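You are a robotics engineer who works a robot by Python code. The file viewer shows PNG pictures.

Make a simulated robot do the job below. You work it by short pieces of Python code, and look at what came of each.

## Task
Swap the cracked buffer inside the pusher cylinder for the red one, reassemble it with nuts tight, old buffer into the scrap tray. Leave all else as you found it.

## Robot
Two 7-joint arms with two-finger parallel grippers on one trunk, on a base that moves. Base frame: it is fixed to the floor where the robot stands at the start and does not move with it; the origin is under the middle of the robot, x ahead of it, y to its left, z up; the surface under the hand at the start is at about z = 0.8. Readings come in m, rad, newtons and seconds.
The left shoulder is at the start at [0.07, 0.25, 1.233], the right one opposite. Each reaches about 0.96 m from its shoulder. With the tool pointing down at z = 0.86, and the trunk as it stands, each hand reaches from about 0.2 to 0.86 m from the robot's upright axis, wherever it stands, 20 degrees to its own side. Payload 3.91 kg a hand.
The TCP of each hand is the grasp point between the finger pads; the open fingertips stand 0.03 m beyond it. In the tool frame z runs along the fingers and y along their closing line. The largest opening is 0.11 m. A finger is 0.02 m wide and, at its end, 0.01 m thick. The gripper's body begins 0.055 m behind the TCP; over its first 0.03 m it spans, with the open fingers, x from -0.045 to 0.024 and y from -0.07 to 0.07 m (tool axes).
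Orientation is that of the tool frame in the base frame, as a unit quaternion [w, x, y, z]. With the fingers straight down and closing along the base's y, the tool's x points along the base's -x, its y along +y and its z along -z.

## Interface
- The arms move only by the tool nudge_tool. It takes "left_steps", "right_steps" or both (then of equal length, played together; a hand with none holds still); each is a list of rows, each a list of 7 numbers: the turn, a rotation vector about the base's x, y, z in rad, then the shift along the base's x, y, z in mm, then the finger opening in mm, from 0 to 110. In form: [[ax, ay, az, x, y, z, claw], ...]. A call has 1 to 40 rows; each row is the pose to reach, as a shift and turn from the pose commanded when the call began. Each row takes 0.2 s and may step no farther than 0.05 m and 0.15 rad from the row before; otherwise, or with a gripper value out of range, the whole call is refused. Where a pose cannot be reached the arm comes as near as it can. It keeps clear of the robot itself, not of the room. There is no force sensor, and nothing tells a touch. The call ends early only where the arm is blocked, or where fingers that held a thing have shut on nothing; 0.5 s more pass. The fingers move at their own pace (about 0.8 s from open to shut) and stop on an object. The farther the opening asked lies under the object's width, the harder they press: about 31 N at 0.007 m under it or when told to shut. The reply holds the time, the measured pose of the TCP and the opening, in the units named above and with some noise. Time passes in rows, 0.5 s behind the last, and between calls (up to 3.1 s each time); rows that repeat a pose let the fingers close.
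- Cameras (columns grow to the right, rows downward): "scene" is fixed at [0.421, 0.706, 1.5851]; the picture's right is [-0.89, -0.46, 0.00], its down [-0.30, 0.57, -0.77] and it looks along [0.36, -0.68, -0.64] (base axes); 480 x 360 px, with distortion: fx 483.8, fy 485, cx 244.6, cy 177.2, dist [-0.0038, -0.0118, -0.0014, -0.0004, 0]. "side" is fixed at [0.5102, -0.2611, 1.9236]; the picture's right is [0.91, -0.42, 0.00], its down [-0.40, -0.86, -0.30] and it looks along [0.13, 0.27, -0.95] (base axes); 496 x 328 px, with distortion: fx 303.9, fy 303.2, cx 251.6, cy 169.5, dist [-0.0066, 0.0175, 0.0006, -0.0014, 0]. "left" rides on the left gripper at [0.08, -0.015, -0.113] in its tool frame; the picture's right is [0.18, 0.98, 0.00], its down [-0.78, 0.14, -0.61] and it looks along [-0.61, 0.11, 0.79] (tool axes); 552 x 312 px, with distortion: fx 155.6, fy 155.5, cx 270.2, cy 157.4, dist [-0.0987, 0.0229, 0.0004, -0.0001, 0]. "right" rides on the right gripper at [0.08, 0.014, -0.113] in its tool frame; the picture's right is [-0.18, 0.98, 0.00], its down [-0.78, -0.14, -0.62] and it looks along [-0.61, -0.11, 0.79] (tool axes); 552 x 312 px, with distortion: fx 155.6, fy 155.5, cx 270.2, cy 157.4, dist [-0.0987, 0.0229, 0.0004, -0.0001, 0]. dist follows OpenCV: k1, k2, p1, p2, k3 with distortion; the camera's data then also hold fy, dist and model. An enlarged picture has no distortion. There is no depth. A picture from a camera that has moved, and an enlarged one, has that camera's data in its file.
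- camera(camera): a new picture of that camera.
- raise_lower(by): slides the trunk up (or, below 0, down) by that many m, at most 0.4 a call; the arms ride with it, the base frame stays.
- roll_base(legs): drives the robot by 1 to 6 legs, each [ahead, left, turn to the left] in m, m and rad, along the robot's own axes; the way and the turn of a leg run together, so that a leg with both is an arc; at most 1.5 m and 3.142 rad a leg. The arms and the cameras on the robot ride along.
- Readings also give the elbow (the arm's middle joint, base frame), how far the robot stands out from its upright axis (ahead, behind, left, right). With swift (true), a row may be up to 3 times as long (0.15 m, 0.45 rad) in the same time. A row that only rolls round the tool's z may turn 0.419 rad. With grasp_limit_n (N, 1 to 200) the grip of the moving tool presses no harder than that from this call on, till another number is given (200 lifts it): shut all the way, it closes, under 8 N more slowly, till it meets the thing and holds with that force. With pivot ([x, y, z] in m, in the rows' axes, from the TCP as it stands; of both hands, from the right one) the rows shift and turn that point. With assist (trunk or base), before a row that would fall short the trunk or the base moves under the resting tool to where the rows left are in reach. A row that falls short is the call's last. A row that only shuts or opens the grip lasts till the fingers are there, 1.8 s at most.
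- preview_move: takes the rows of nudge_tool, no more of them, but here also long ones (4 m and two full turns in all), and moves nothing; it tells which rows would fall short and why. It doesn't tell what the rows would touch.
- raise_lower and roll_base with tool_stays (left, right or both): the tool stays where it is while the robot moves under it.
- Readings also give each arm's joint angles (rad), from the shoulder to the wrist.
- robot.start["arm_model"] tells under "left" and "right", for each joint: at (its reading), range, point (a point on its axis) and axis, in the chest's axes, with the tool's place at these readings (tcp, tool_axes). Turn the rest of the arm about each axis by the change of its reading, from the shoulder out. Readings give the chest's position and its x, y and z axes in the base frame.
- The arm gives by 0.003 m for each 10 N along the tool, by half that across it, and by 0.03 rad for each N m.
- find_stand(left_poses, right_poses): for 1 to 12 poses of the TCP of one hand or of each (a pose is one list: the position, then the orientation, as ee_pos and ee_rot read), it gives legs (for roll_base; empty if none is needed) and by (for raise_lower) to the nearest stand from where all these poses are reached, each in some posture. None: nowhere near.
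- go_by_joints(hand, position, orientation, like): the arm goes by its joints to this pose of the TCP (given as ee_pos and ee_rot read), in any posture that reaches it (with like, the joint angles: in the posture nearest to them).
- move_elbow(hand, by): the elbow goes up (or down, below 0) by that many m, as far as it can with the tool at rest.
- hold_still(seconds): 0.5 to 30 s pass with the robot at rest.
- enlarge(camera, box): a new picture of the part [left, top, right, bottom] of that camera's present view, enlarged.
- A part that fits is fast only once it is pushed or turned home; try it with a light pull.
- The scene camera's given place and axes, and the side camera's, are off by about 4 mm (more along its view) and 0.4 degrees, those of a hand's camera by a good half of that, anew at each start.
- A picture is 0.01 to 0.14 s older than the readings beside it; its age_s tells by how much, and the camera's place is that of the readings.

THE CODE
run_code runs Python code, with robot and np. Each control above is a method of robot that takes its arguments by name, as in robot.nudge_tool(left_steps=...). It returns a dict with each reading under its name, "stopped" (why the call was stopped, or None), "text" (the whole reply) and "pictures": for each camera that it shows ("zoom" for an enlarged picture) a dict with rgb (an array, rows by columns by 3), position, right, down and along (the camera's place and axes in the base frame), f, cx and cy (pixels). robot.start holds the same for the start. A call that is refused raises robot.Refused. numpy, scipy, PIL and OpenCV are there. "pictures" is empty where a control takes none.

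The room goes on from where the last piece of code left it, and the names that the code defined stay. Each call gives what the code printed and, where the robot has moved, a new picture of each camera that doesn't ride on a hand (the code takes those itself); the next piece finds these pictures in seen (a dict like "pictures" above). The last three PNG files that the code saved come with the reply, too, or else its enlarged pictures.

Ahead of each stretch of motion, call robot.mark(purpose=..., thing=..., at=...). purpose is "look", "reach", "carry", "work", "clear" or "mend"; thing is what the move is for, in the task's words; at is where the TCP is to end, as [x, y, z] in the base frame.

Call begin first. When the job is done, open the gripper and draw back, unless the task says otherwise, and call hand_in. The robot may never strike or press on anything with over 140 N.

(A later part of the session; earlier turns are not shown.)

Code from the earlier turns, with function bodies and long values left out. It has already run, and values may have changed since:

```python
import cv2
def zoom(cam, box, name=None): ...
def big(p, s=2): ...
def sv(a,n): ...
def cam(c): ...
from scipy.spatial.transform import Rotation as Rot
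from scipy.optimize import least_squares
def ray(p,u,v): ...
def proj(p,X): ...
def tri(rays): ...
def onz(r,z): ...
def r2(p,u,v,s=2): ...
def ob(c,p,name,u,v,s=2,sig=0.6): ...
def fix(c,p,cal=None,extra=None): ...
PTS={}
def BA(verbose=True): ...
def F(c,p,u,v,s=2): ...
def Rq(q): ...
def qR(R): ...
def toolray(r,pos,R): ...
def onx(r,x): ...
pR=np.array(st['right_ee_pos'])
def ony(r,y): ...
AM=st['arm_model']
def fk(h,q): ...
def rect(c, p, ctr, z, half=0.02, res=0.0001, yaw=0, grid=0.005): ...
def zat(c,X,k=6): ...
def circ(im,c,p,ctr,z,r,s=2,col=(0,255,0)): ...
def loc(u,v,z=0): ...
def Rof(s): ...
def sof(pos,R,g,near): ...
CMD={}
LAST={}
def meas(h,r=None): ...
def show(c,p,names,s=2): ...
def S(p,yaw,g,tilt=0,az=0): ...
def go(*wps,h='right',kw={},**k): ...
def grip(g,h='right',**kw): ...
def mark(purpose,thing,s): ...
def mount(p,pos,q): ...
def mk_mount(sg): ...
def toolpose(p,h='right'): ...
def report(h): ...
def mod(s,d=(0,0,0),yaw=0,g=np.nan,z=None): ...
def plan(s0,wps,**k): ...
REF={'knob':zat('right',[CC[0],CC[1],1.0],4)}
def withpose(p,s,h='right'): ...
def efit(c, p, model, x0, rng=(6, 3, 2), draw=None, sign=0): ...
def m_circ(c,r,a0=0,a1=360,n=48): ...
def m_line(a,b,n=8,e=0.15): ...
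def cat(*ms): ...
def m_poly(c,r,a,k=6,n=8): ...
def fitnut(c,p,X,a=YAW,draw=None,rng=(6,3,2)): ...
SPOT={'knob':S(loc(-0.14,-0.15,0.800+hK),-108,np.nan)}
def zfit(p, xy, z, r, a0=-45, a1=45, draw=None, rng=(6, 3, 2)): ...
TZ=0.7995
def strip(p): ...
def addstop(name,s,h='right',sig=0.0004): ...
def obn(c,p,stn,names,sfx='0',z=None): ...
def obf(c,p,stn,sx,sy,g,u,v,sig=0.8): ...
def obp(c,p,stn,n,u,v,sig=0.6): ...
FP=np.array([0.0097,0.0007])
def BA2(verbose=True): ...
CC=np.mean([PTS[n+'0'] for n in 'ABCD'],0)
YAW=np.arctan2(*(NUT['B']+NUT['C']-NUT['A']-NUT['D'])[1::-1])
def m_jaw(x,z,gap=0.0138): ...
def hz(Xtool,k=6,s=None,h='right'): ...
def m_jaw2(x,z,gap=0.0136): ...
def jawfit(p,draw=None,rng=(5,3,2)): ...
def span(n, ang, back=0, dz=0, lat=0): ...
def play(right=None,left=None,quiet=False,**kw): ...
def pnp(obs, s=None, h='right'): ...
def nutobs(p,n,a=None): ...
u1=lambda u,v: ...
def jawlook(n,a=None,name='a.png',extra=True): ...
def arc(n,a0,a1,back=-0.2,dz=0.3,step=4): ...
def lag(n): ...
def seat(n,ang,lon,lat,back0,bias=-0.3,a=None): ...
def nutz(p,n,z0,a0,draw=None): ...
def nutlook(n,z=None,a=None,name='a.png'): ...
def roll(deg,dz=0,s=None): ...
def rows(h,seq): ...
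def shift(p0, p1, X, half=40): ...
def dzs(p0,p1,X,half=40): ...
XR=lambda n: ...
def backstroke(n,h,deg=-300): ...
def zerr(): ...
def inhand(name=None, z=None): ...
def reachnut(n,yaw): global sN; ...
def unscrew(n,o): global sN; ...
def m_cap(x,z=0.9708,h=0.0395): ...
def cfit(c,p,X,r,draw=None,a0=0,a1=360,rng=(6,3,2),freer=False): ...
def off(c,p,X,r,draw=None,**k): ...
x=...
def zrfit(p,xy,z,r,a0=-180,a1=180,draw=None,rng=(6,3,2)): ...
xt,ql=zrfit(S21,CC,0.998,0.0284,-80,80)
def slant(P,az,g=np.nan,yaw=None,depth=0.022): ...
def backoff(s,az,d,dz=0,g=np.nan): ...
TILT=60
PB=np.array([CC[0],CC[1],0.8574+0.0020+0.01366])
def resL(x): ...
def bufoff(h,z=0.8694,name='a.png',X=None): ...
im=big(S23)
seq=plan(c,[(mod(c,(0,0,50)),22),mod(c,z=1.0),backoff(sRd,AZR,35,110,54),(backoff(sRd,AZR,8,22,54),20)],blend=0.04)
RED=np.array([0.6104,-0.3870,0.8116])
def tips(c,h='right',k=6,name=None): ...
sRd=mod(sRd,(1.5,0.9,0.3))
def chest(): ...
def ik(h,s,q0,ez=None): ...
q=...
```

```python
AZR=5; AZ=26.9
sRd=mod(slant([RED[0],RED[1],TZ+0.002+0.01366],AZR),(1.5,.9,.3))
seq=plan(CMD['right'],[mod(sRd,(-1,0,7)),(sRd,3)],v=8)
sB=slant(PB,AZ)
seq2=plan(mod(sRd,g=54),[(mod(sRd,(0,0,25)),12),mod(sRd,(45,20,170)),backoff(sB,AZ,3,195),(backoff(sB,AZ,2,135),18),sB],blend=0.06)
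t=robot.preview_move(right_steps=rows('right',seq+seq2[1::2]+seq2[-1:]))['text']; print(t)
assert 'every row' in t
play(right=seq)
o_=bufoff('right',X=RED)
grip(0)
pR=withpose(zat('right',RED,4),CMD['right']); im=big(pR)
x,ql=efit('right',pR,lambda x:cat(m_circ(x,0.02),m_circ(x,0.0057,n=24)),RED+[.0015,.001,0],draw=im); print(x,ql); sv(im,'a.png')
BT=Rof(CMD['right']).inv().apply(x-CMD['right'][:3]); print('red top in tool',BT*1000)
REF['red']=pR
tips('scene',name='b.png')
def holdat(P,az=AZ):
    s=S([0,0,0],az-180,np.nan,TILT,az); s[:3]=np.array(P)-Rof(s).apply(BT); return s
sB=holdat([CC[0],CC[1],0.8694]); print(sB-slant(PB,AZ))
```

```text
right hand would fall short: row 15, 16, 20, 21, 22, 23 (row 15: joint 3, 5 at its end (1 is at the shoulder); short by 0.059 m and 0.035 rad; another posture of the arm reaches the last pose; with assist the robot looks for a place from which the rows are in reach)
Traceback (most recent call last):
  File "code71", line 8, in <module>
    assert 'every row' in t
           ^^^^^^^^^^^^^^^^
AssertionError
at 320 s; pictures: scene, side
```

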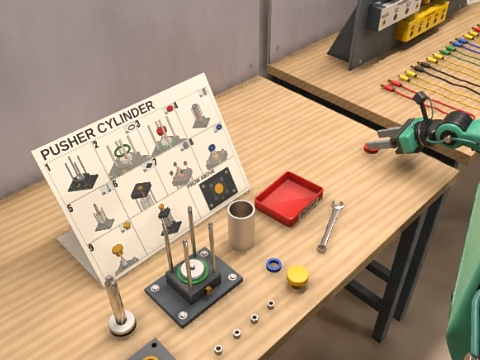

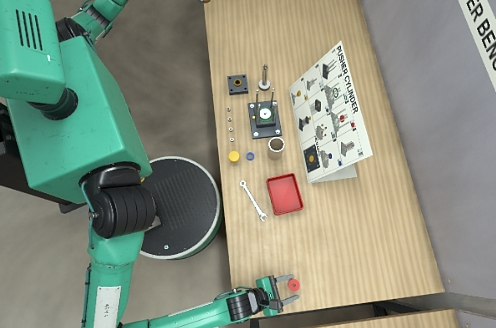

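```python
def trial(wps):
    s2=plan(mod(sRd,g=54),[(mod(sRd,(0,0,25)),12)]+wps+[backoff(sB,AZ,3,195),(backoff(sB,AZ,2,135),18),sB],blend=0.06)
    allr=seq[2::3]+s2
    if len(allr)>40: allr=allr[:39]+allr[-1:]
    return len(s2),robot.preview_move(right_steps=rows('right',allr))['text'][:130]
for P,tl,az in [((0.76,-0.25,1.0),60,15),((0.76,-0.25,1.0),60,35),((0.78,-0.15,1.02),40,15),((0.76,-0.15,1.02),25,0),((0.76,-0.1,1.02),10,0),((0.74,-0.25,0.95),45,40),((0.80,-0.3,1.05),60,27)]:
    print(P,tl,az,trial([S(P,15-180 if tl<50 else az-180,np.nan,tl,az)]))
```

```text
(0.76, -0.25, 1.0) 60 15 (28, 'right hand would fall short: row 9, 10, 11, 12, 13, 14, 15, 16, 17, 18, 19, 20, 21, 22, 23, 24, 25, 26, 27, 28, 29, 30 (row 9: joi')
(0.76, -0.25, 1.0) 60 35 (28, 'right hand would fall short: row 25, 26, 27, 28, 29, 30 (row 25: joint 5 at its end (1 is at the shoulder); short by 0.016 m and 0')
(0.78, -0.15, 1.02) 40 15 (28, 'right hand would fall short: row 9, 10, 11, 12, 13, 14, 15, 16, 17, 18, 19, 20, 21, 22, 23, 24, 25, 26, 27, 28, 29, 30 (row 9: joi')
(0.76, -0.15, 1.02) 25 0 (28, 'right hand would fall short: row 8, 9, 10, 11, 12, 13, 14, 15, 16, 17, 18, 19, 20, 21, 22, 23, 24, 25, 26, 27, 28, 29, 30 (row 8: ')
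(0.76, -0.1, 1.02) 10 0 (27, 'right hand would fall short: row 8, 9, 10, 11, 12, 13, 14, 15, 16, 17, 18, 19, 20, 21, 22, 23, 24, 25, 26, 27, 28, 29 (row 8: join')
(0.74, -0.25, 0.95) 45 40 (28, 'right hand would fall short: row 25, 26, 27, 28, 29, 30 (row 25: joint 5 at its end (1 is at the shoulder); short by 0.013 m and 0')
(0.8, -0.3, 1.05) 60 27 (30, 'right hand would fall short: row 27, 28, 29, 30, 31, 32 (row 27: joint 5 at its end (1 is at the shoulder); short by 0.017 m and 0')
at 320 s; pictures: scene, side
```

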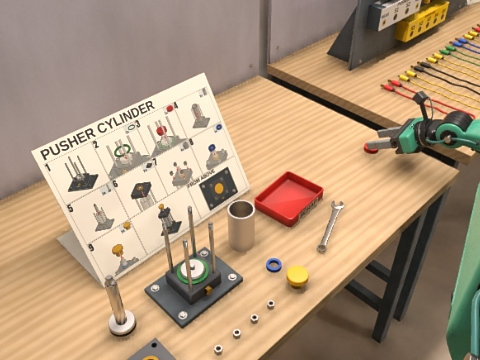

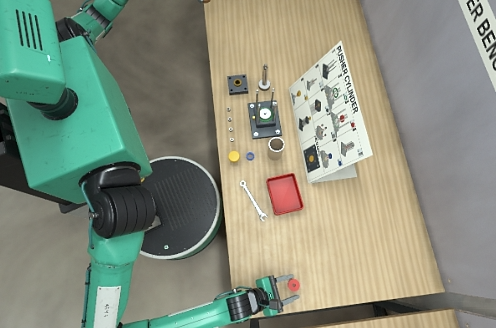

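```python
for nm,s in (('top',backoff(sB,AZ,2,150)),('bottom',sB)):
    for q0 in ([1.2,0.6,-1.7,2.0,-2.8,0.9,1.0],[1.2,0.6,-1.7,2.0,0.3,-0.9,-2.1]):
        q=np.array(q0)
        for ez in (1.3,1.2,1.1,1.0,0.94,0.9):
            q,el=ik('right',s,q,ez); print(nm,np.round(q,2),el)
for az in (5,27,45,60):
    s=slant([RED[0],RED[1],TZ+0.0157],az); q=np.array(LAST['r']['right_joint angles'])
    for ez in (1.0,1.08,1.16):
        q,el=ik('right',s,q,ez); print(az,np.round(q,2),el)
```

```text
top [ 1.77  0.43 -2.11  2.16 -2.88  1.07  1.86] [ 0.6544 -0.1866  1.3   ]
top [ 1.48  0.54 -1.8   2.16 -2.87  1.15  1.54] [ 0.6413 -0.2226  1.2   ]
top [ 1.16  0.55 -1.47  2.16 -2.89  1.22  1.24] [ 0.6126 -0.2283  1.1   ]
top [ 0.84  0.47 -1.12  2.16 -2.93  1.3   0.92] [ 0.5668 -0.2011  1.    ]
top [ 0.64  0.36 -0.91  2.16 -2.98  1.34  0.69] [ 0.5271 -0.1614  0.94  ]
top [ 0.5   0.24 -0.75  2.16 -3.02  1.37  0.49] [ 0.4908 -0.1159  0.9   ]
top [ 1.77  0.43 -2.11  2.16  0.27 -1.07 -1.28] [ 0.6544 -0.1867  1.3   ]
top [ 1.48  0.54 -1.8   2.16  0.27 -1.15 -1.6 ] [ 0.6413 -0.2226  1.2   ]
top [ 1.16  0.55 -1.47  2.16  0.26 -1.22 -1.9 ] [ 0.6125 -0.2284  1.1   ]
top [ 0.84  0.47 -1.12  2.16  0.21 -1.3  -2.22] [ 0.5667 -0.2012  1.    ]
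top [ 0.64  0.36 -0.91  2.16  0.16 -1.34 -2.46] [ 0.5271 -0.1615  0.94  ]
top [ 0.5   0.24 -0.75  2.16  0.12 -1.37 -2.65] [ 0.4908 -0.116   0.9   ]
bottom [ 1.77  0.02 -2.63  1.95 -3.18  1.09  2.54] [ 0.684  -0.0344  1.2999]
bottom [ 1.51  0.34 -2.26  1.95 -3.21  1.06  2.04] [ 0.6701 -0.1526  1.2   ]
bottom [ 1.2   0.49 -1.89  1.95 -3.22  1.04  1.64] [ 0.6237 -0.2081  1.1   ]
bottom [ 0.84  0.53 -1.47  1.95 -3.22  1.01  1.24] [ 0.5547 -0.2201  1.    ]
bottom [ 0.6   0.48 -1.19  1.95 -3.21  1.    0.97] [ 0.5005 -0.2027  0.94  ]
bottom [ 0.43  0.4  -0.99  1.95 -3.2   0.99  0.75] [ 0.456 -0.175  0.9  ]
bottom [ 1.77  0.02 -2.62  1.95 -0.04 -1.09 -0.61] [ 0.684  -0.0345  1.2999]
bottom [ 1.51  0.34 -2.26  1.95 -0.06 -1.06 -1.1 ] [ 0.6701 -0.1527  1.2   ]
bottom [ 1.2   0.49 -1.89  1.95 -0.08 -1.04 -1.5 ] [ 0.6237 -0.2082  1.1   ]
bottom [ 0.84  0.53 -1.47  1.95 -0.07 -1.01 -1.9 ] [ 0.5546 -0.2201  1.    ]
bottom [ 0.6   0.48 -1.19  1.95 -0.07 -1.   -2.18] [ 0.5005 -0.2027  0.94  ]
bottom [ 0.43  0.4  -0.99  1.95 -0.06 -0.99 -2.4 ] [ 0.456 -0.175  0.9  ]
5 [ 2.37  2.49 -2.55  1.82 -1.55  0.48 -0.86] [ 0.0859 -0.2884  1.    ]
5 [ 2.18  2.26 -2.65  1.82 -1.16  0.2  -1.05] [ 0.0986 -0.3525  1.08  ]
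5 [ 1.95  2.01 -2.69  1.82  1.02  0.16 -3.03] [ 0.1465 -0.4031  1.1598]
27 [ 2.46  2.41 -2.53  1.62 -4.32 -0.88  1.78] [ 0.1218 -0.3135  1.0001]
27 [ 2.26  2.19 -2.65  1.62 -3.9  -0.65  1.55] [ 0.1294 -0.3691  1.08  ]
27 [ 2.01  1.95 -2.7   1.62 -3.26 -0.52  1.08] [ 0.1717 -0.4119  1.16  ]
45 [ 2.6   2.32 -2.59  1.44 -4.25 -1.21  1.56] [ 0.1674 -0.3363  1.0001]
45 [ 2.4   2.1  -2.74  1.44 -3.87 -0.99  1.37] [ 0.1732 -0.3867  1.08  ]
45 [ 2.18  1.85 -2.85  1.44 -3.38 -0.86  1.07] [ 0.2149 -0.4227  1.16  ]
60 [-0.39  0.88  0.46  1.28 -4.26 -1.47  1.41] [ 0.2136 -0.3511  1.0001]
60 [-0.54  1.12  0.23  1.28 -3.88 -1.26  1.25] [ 0.2186 -0.3985  1.08  ]
60 [-0.61  1.38 -0.08  1.28 -3.43 -1.12  0.98] [ 0.2617 -0.4288  1.16  ]
at 320 s; pictures: none, as the robot has not moved
```

```python
play(right=seq)
o_=bufoff('right',X=RED)
grip(0)
pR=withpose(zat('right',RED,4),CMD['right']); im=big(pR)
x,ql=efit('right',pR,lambda x:cat(m_circ(x,0.02),m_circ(x,0.0057,n=24)),RED+[.0015,.001,0],draw=im); print(x,ql); sv(im,'a.png')
BT=Rof(CMD['right']).inv().apply(x-CMD['right'][:3]); print('red top in tool',BT*1000)
REF['red']=pR
tips('scene',name='b.png')
def holdat(P,az=AZ):
    s=S([0,0,0],az-180,np.nan,TILT,az); s[:3]=np.array(P)-Rof(s).apply(BT); return s
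sB=holdat([CC[0],CC[1],0.8694]); print(sB-slant(PB,AZ))
print(LAST['r']['right_joint angles'],LAST['r']['right_elbow'])
sUp=mod(sRd,(0,0,110)); sTop=backoff(sB,AZ,10,200)
print(robot.preview_move(right_steps=rows('right',plan(CMD['right'],[sUp],v=25)))['text'])
qa,_=ik('right',sUp,np.array(LAST['r']['right_joint angles'])); qb,_=ik('right',sTop,np.array([1.48,0.54,-1.8,2.16,0.27,-1.15,-1.6]),1.2)
cp,cR=chest()
for t in np.linspace(0,1,11):
    p,R,P=fk('right',qa+(qb-qa)*t); p=cp+cR@p; print(np.round(t,1),p,'u',round((p[:2]-CC[:2])@[np.cos(YAW),np.sin(YAW)],3),np.round(R[:,2],2))
print(qa,qb)
```

```text
t321.7 r pos[ 0.5945 -0.3875  0.825 ] yaw-175.3 err(read)[-1.1 -1.  -1.3] err(cam)[-0.1  0.1 -0.5] mrad[-4.5 -0.6  2. ] g55.8 q7 -0.878 
buffer (array([0.74, 0.49]), 0.92)
t322.7 r pos[ 0.5955 -0.3888  0.825 ] yaw-175.0 err(read)[-1.4 -1.2 -0.8] err(cam)[ 0.9 -1.2 -0.5] mrad[-0.  6.  2.] g38.8 q7 -0.895 
[ 0.6112 -0.3861  0.8117] 0.93
red top in tool [-3.6093 -0.1081 21.2691]
scene [[481.0, 270.0], [445.0, 368.0], [512.0, 339.0], [476.0, 437.0]]
[0.0007 0.0002 0.0001 0.     0.     0.        nan]
[2.354, 2.475, -2.559, 1.817, -1.496, 0.466, -0.895] [0.0899, -0.2944, 1.01]
every row is in reach
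0.0 [ 0.5946 -0.3876  0.9355] u 0.0 [ 0.86  0.07 -0.5 ]
0.1 [ 0.6478 -0.3773  1.0175] u 0.048 [ 0.93  0.13 -0.35]
0.2 [ 0.7002 -0.3451  1.0894] u 0.087 [ 0.96  0.21 -0.2 ]
0.3 [ 0.7489 -0.2962  1.1466] u 0.119 [ 0.96  0.28 -0.08]
0.4 [ 0.7917 -0.2358  1.1861] u 0.14 [0.95 0.33 0.01]
0.5 [ 0.8266 -0.1675  1.2065] u 0.152 [0.93 0.35 0.05]
0.6 [ 0.8511 -0.0938  1.2075] u 0.153 [0.93 0.36 0.05]
0.7 [ 0.8617 -0.0164  1.1908] u 0.139 [ 0.93  0.36 -0.02]
0.8 [0.854  0.0628 1.1601] u 0.107 [ 0.92  0.36 -0.14]
0.9 [0.8241 0.1404 1.1216] u 0.054 [ 0.87  0.37 -0.31]
1.0 [0.7706 0.2118 1.0832] u -0.019 [ 0.77  0.39 -0.5 ]
[ 2.243   2.4212 -2.3329  2.0237 -1.667   0.579  -0.5385] [ 1.464   0.563  -1.6457  2.2103  0.392  -1.216  -1.7226]
at 323 s; pictures: scene, side, a.png, b.png
```

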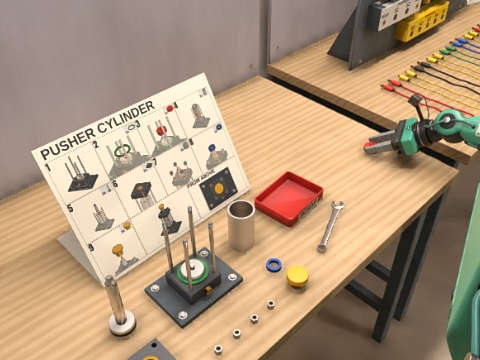

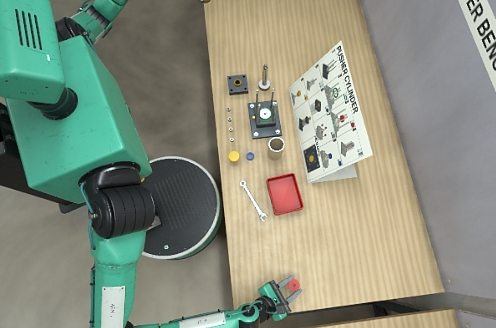

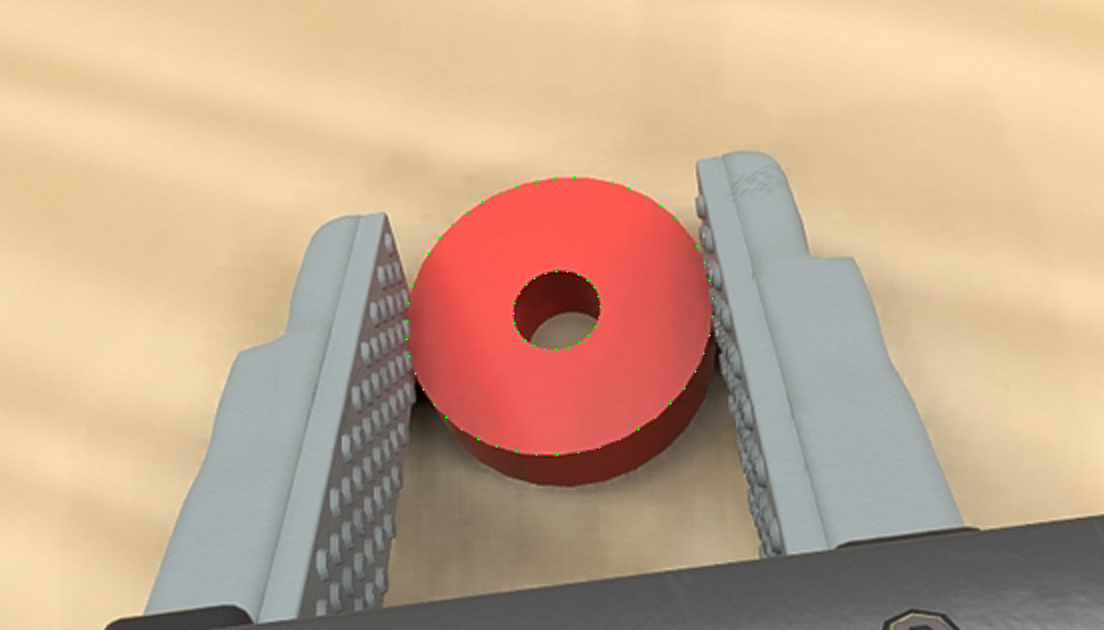

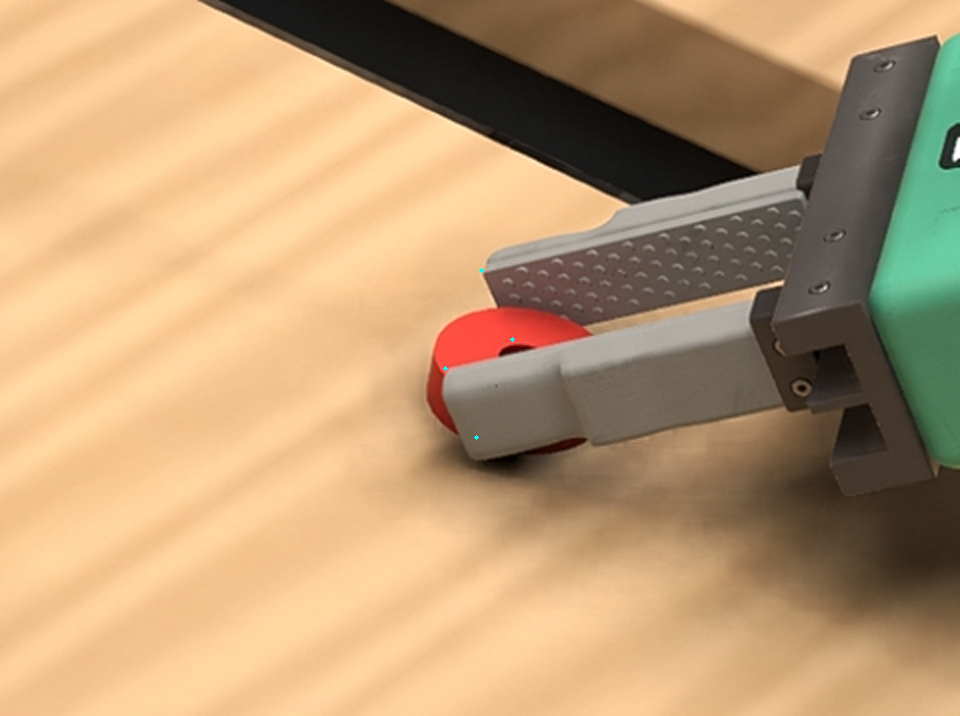

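```python
def carry(P,tl,az):
    return plan(CMD['right'],[(mod(sRd,(0,0,25)),12),mod(sRd,(10,0,100)),S(P,az-180,np.nan,tl,az),backoff(sB,AZ,3,190),(backoff(sB,AZ,2,135),18)],blend=0.12)
for P,tl,az in [((0.74,-0.22,1.06),70,20),((0.74,-0.22,1.06),80,20),((0.74,-0.22,1.06),90,20),((0.74,-0.22,1.06),80,28),((0.76,-0.22,1.10),85,22),((0.76,-0.22,1.10),95,22),((0.80,-0.22,1.2),95,20),((0.72,-0.22,1.02),75,25),((0.72,-0.22,1.02),85,25)]:
    sq=carry(P,tl,az); allr=sq+[mod(sB,(0,0,z),g=0) for z in (100,60,30,0)]
    print(P,tl,az,len(sq),robot.preview_move(right_steps=rows('right',allr))['text'][:150])
```

```text
(0.74, -0.22, 1.06) 70 20 25 right hand would fall short: row 13, 14, 15, 16, 17, 18, 19, 24, 25, 26, 27, 28, 29 (row 13: joint 3, 5 at its end (1 is at the shoulder); short by 0.
(0.74, -0.22, 1.06) 80 20 25 right hand would fall short: row 11, 12, 13, 14, 15, 16, 17, 18, 19, 20, 21, 22, 23, 24, 25, 26, 27, 28, 29 (row 11: joint 3, 5 at its end (1 is at th
(0.74, -0.22, 1.06) 90 20 25 right hand would fall short: row 10, 11, 12, 13, 14, 15, 16, 17, 18, 19, 20, 21, 22, 23, 24, 25, 26, 27, 28, 29 (row 10: joint 2, 3 at its end (1 is a
(0.74, -0.22, 1.06) 80 28 25 every row is in reach
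(0.76, -0.22, 1.1) 85 22 26 right hand would fall short: row 12, 13, 14, 15, 16, 17, 18, 19, 20, 21, 22, 23, 24, 25, 26, 27, 28, 29, 30 (row 12: joint 3, 5 at its end (1 is at th
(0.76, -0.22, 1.1) 95 22 26 right hand would fall short: row 11, 12, 13, 14, 15, 16, 17, 18, 19, 20, 21, 22, 23, 24, 25, 26, 27, 28, 29 (row 11: joint 3 at its end (1 is at the s
(0.8, -0.22, 1.2) 95 20 28 right hand would fall short: row 14, 15, 16, 17, 18, 19, 20, 21, 22, 23, 24, 25, 26, 27, 28, 29, 30, 31, 32 (row 14: joint 3, 5 at its end (1 is at th
(0.72, -0.22, 1.02) 75 25 24 right hand would fall short: row 11, 12, 13, 14, 15, 16, 17, 18, 19, 20, 21, 22, 23, 24, 25, 26, 27, 28 (row 11: joint 3, 5 at its end (1 is at the sh
(0.72, -0.22, 1.02) 85 25 24 right hand would fall short: row 9, 10, 11, 12, 13, 14, 15, 16, 17, 18, 19, 20, 21, 22, 23, 24, 25, 26, 27, 28 (row 9: joint 2, 3 at its end (1 is at
at 323 s; pictures: scene, side
```

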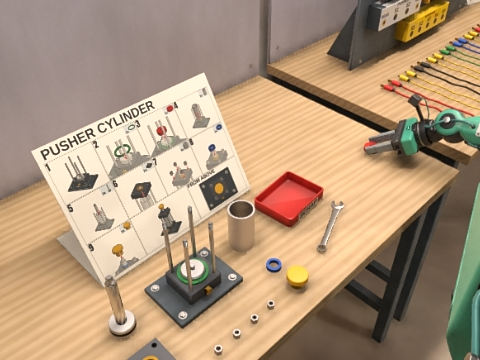

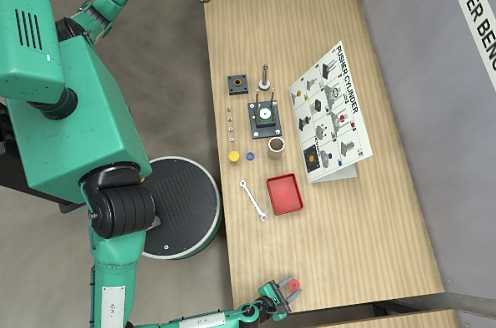

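```python
ok={}
for tl in (76,81,86):
    for az in (28,32,36):
        sq=carry((0.75,-0.22,1.06),tl,az); allr=sq+[mod(sB,(0,0,z),g=0) for z in (100,60,30,0)]
        ok[(tl,az)]='every row' in robot.preview_move(right_steps=rows('right',allr))['text']
print(ok)
sq=carry((0.75,-0.22,1.06),81,32) if ok[(81,32)] else carry((0.74,-0.22,1.06),80,28)
mark('carry','red buffer: onto the pin in the cylinder',sB)
play(right=sq); print(LAST['r']['right_joint angles'],LAST['r']['right_elbow'])
def redfit(name='a.png'):
    s=CMD['right']; X=s[:3]+Rof(s).apply(BT); p=withpose(zat('right',X,3),s); im=big(p)
    x,ql=efit('right',p,lambda x:cat(m_circ(x,0.02),m_circ(x,0.0057,n=24)),X,draw=im); print('red in hand',np.round((x-X)*1000,2),ql); sv(im,name); return p,X
p,X=redfit()
ps=zat('scene',X,6); im=big(ps); print('scene',off('scene',ps,X,0.0057,im)); sv(im,'b.png'); sv(big(zat('left',X,6)),'c.png')
```

```text
{(76, 28): True, (76, 32): True, (76, 36): False, (81, 28): True, (81, 32): False, (81, 36): False, (86, 28): False, (86, 32): False, (86, 36): False}
t328.7 r pos[0.7776 0.2156 1.0159] yaw-152.7 err(read)[-0.5  0.5 -1.9] err(cam)[-0.2  0.1 -2.2] mrad[6.2 2.2 2.8] g38.8 q7 -1.508 
[1.525, 0.52, -1.901, 2.164, 0.223, -1.134, -1.508] [0.6512, -0.2152, 1.2159]
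red in hand [0.07 0.09 0.16] 0.88
scene (array([-0.82,  1.21]), 0.75)
at 329 s; pictures: scene, side, a.png, b.png, c.png
```

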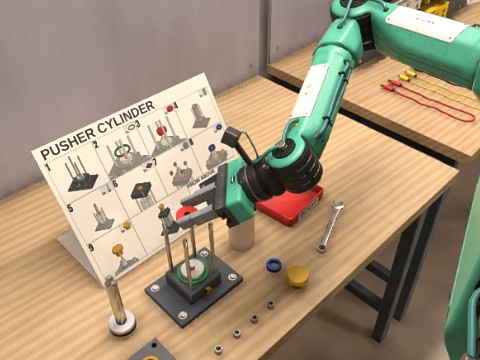

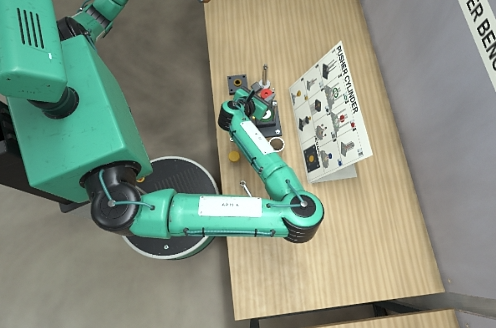

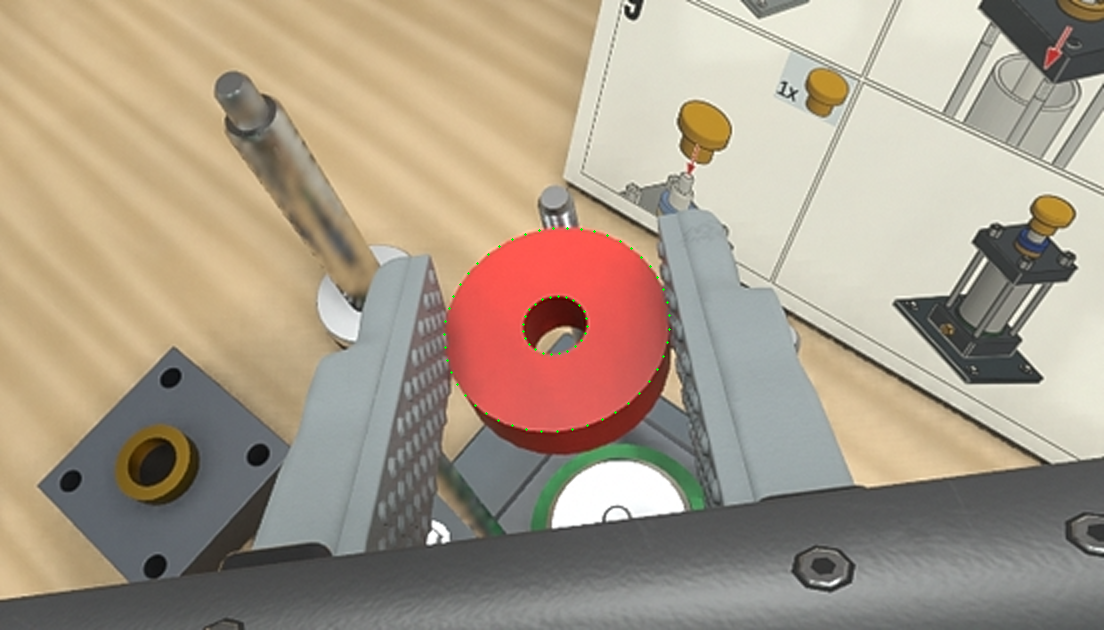

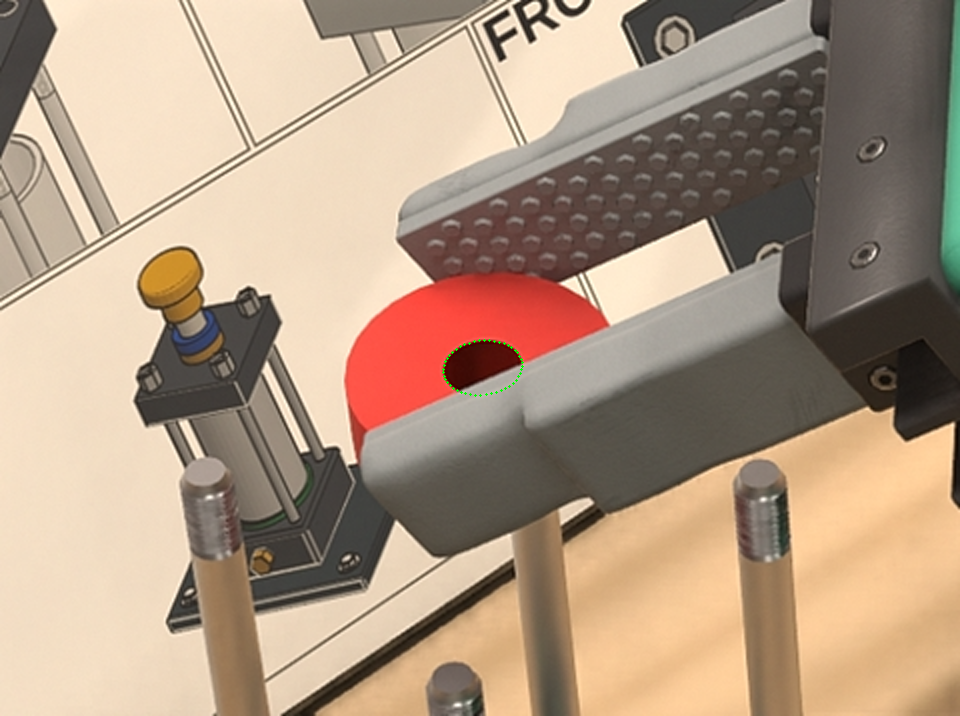

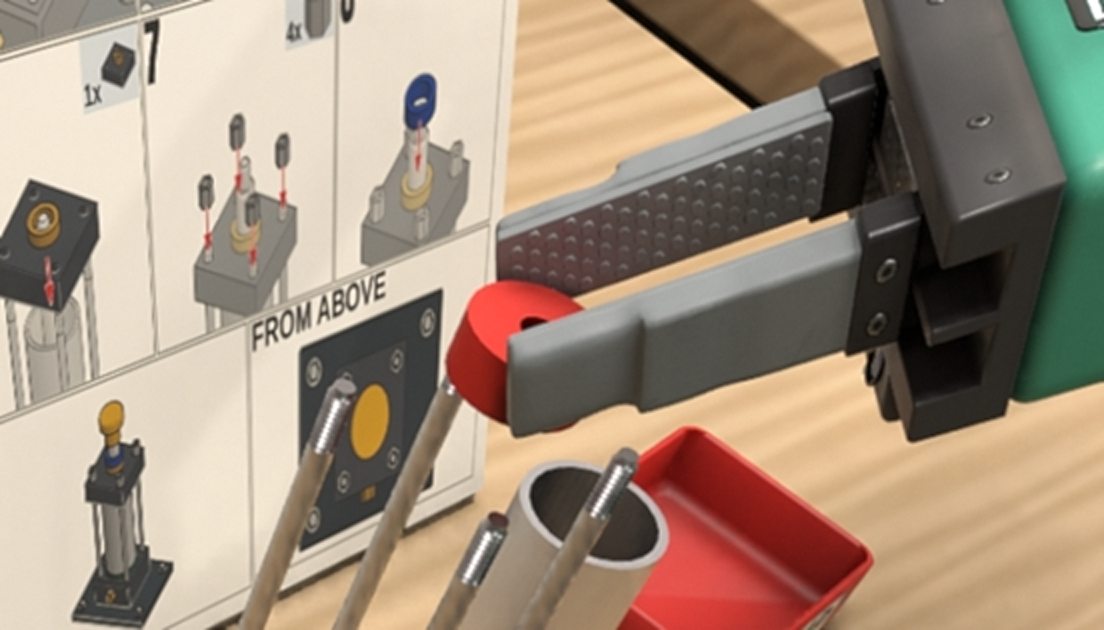

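```python
go((backoff(sB,AZ,2,35),16),(mod(sB,(0,0,13)),6))
p,X=redfit(); im=big(p)
print('seal from hand',off('right',p,[CC[0],CC[1],0.8494],0.0309,im,a0=150,a1=260),'spigot',off('right',p,[CC[0],CC[1],0.8574],0.0222,im,a0=160,a1=250))
for n in ('boltA','boltB','boltC','boltD'): print(n,(proj(fix('right',p),PTS[n])+.5)*2-.5)
sv(im,'a.png')
ps=zat('scene',X,6); im=big(ps); print('scene',off('scene',ps,X,0.0057,im),off('scene',ps,X,0.02,im,a0=-130,a1=50)); sv(im,'b.png'); sv(big(zat('left',X,6)),'c.png')
```

```text
t331.3 r pos[0.7798 0.215  0.8961] yaw-152.7 err(read)[-1.1 -1.  -0.4] err(cam)[ 0.3 -1.4 -0. ] mrad[6.2 1.3 2.1] g38.8 q7 -1.414 
red in hand [0.   0.01 0.54] 0.71
seal from hand (array([0.04, 0.17]), 0.46) spigot (array([0.27, 0.61]), 0.54)
boltA [[305.2842 431.4274]]
boltB [[519.5986 194.5627]]
boltC [[935.7783 457.2539]]
boltD [[707.7497 770.3406]]
scene (array([-0.22,  0.4 ]), 0.62) (array([-0.27,  0.35]), 0.75)
at 331 s; pictures: scene, side, a.png, b.png, c.png
```

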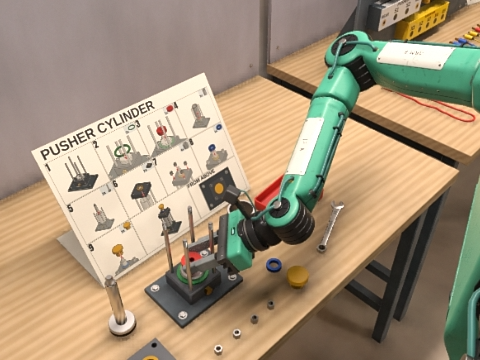

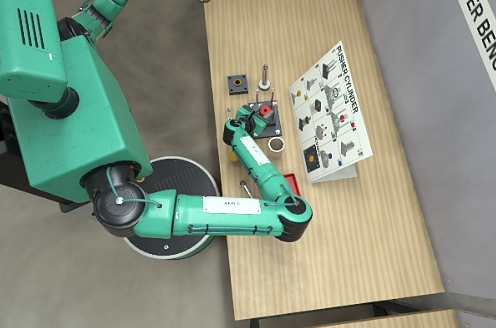

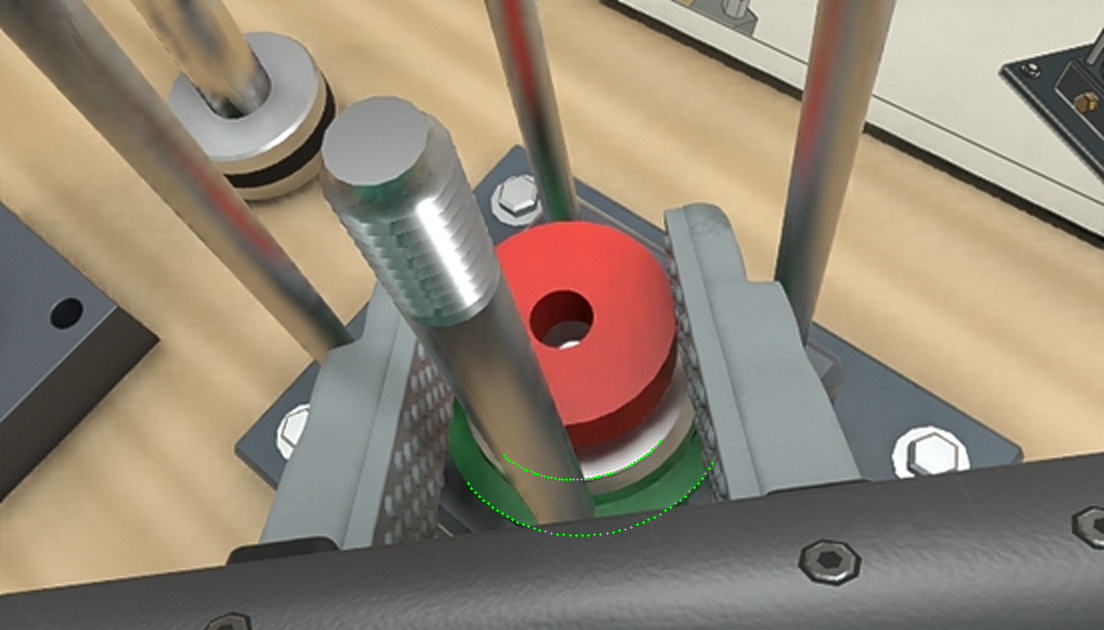

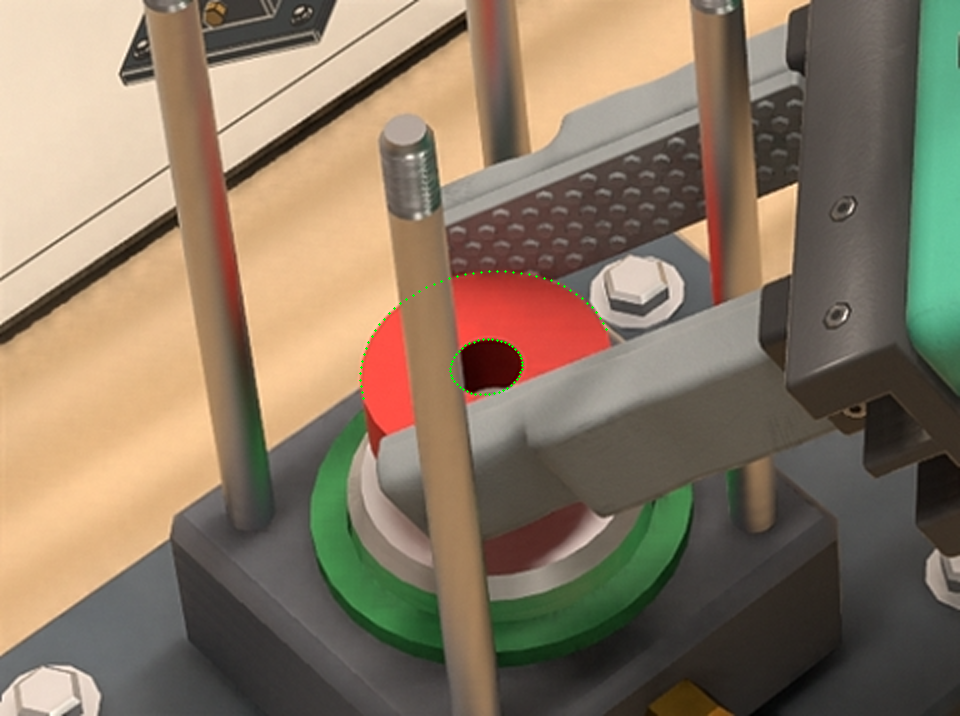

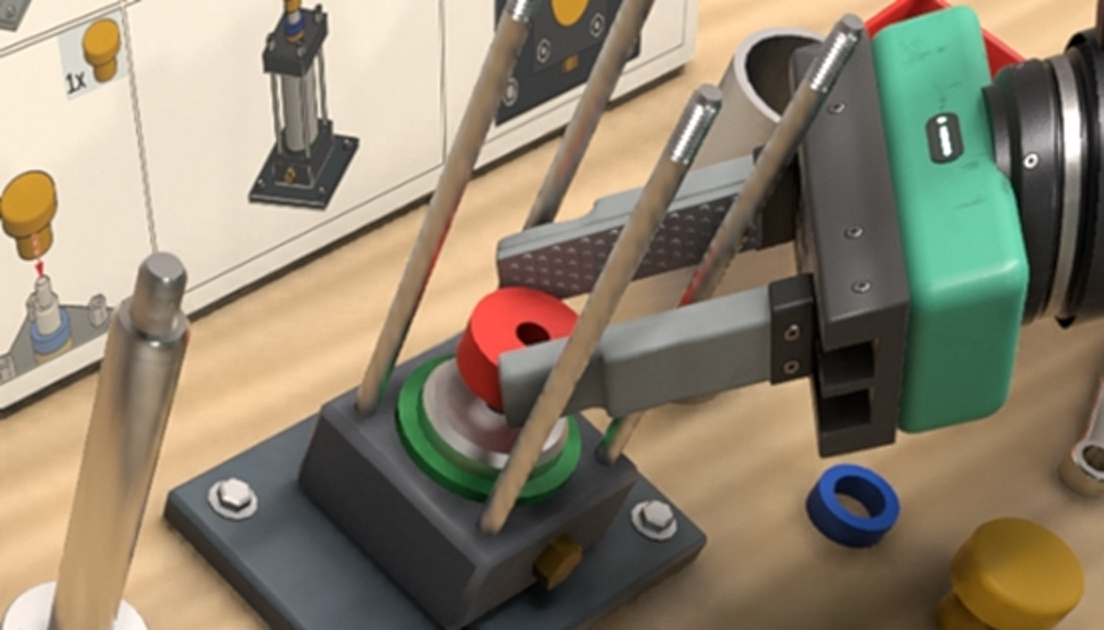

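```python
go(mod(sB,(0,0.3,-1.5)),v=3)
p,X=redfit()
ps=zat('scene',[CC[0],CC[1],0.86],6); im=big(ps); print('top',zrfit(ps,CC,0.8694,0.02,100,280,draw=im)); sv(im,'b.png')
```

```text
t332.6 r pos[0.778  0.2163 0.8814] yaw-152.7 err(read)[-1.1 -1.6  0.9] err(cam)[-1.5 -0.3 -0.3] mrad[6.1 3.9 3.7] g38.8 q7 -1.403 
red in hand [ 0.03 -0.02  0.5 ] 0.58
top (array([-0.    ,  0.8688,  0.02  ]), 0.73)
at 333 s; pictures: scene, side, a.png, b.png
```

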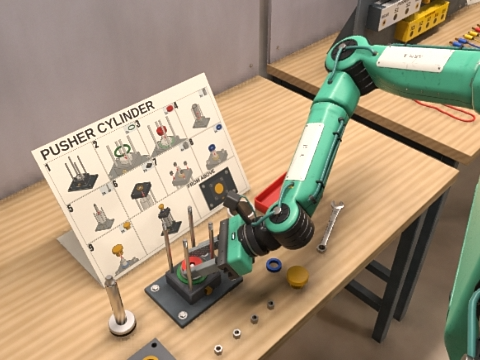

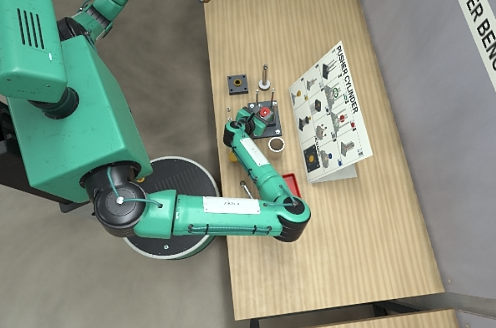

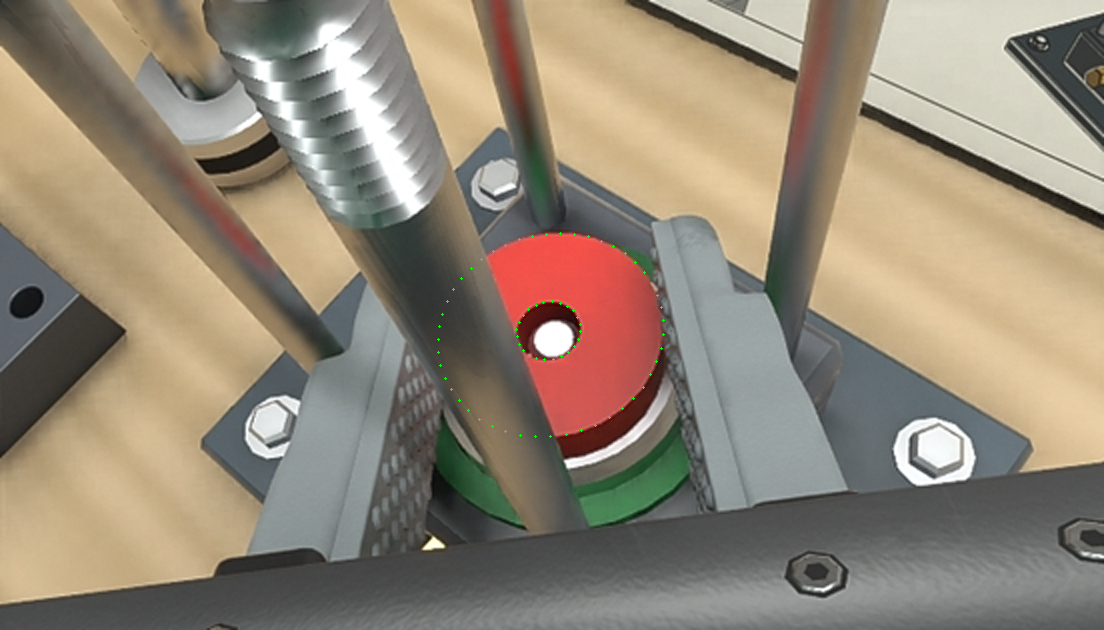

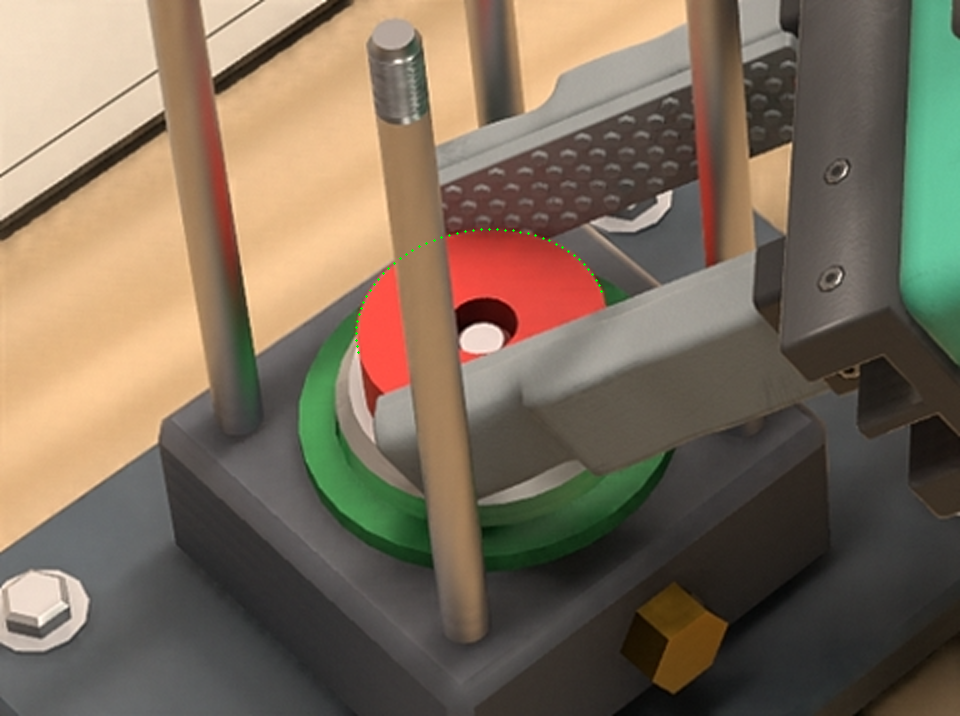

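```python
ps=zat('scene',[*SPOT['tube'][:2],0.9],6); pd=zat('side',[*SPOT['tube'][:2],0.9],6)
TUBE=np.array([*SPOT['tube'][:2],0.8998]); print(off('side',pd,TUBE,0.0247))
sT2=S([TUBE[0],TUBE[1],0.9035],-198.1,np.nan)
seq=plan(mod(CMD['right'],g=46),[(backoff(sB,AZ,30,5),12),(backoff(sB,AZ,85,20),22),mod(backoff(sB,AZ,100,120),(0,-25,0),g=55),mod(sT2,z=1.02,g=72),(mod(sT2,(0,0,38)),18)],blend=0.03)
print(robot.preview_move(right_steps=rows('right',seq))['text'])
mark('clear','red buffer',backoff(sB,AZ,85,20))
grip(46)
mark('reach','tube',sT2)
play(right=seq); print(LAST['r']['right_joint angles'])
p=hz([0.01,0,0.04],3.2); im=big(p); o_,ql=off('right',p,TUBE,0.0247,im); print(o_,ql); sv(im,'a.png')
ps=zat('scene',[CC[0],CC[1],0.86],6); im=big(ps); print('top',zrfit(ps,CC,0.8694,0.02,draw=im),'seal',zrfit(ps,CC,0.8494,0.0309,70,290)); sv(im,'b.png')
```

```text
(array([-0.36, -0.02]), 1.0)
every row is in reach
t333.4 r pos[0.778  0.2159 0.8818] yaw-152.8 err(read)[-1.2 -1.5 -0.4] err(cam)[-1.5 -0.8  0.1] mrad[5.3 5.3 3.1] g45.9 q7 -1.401 
t338.2 r pos[0.7682 0.0749 0.9396] yaw-198.0 err(read)[-0.4 -1.  -1.1] err(cam)[ 1.5 -0.3 -1.9] mrad[ 1.3 -0.4  1.8] g72.1 q7 -1.592 
[1.597, 0.628, -1.888, 1.852, 1.508, -1.274, -1.592]
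[ 1.57 -2.92] 0.08
top (array([-0.0001,  0.8686,  0.02  ]), 0.79) seal (array([0.0001, 0.8494, 0.0309]), 0.62)
at 338 s; pictures: scene, side, a.png, b.png
```

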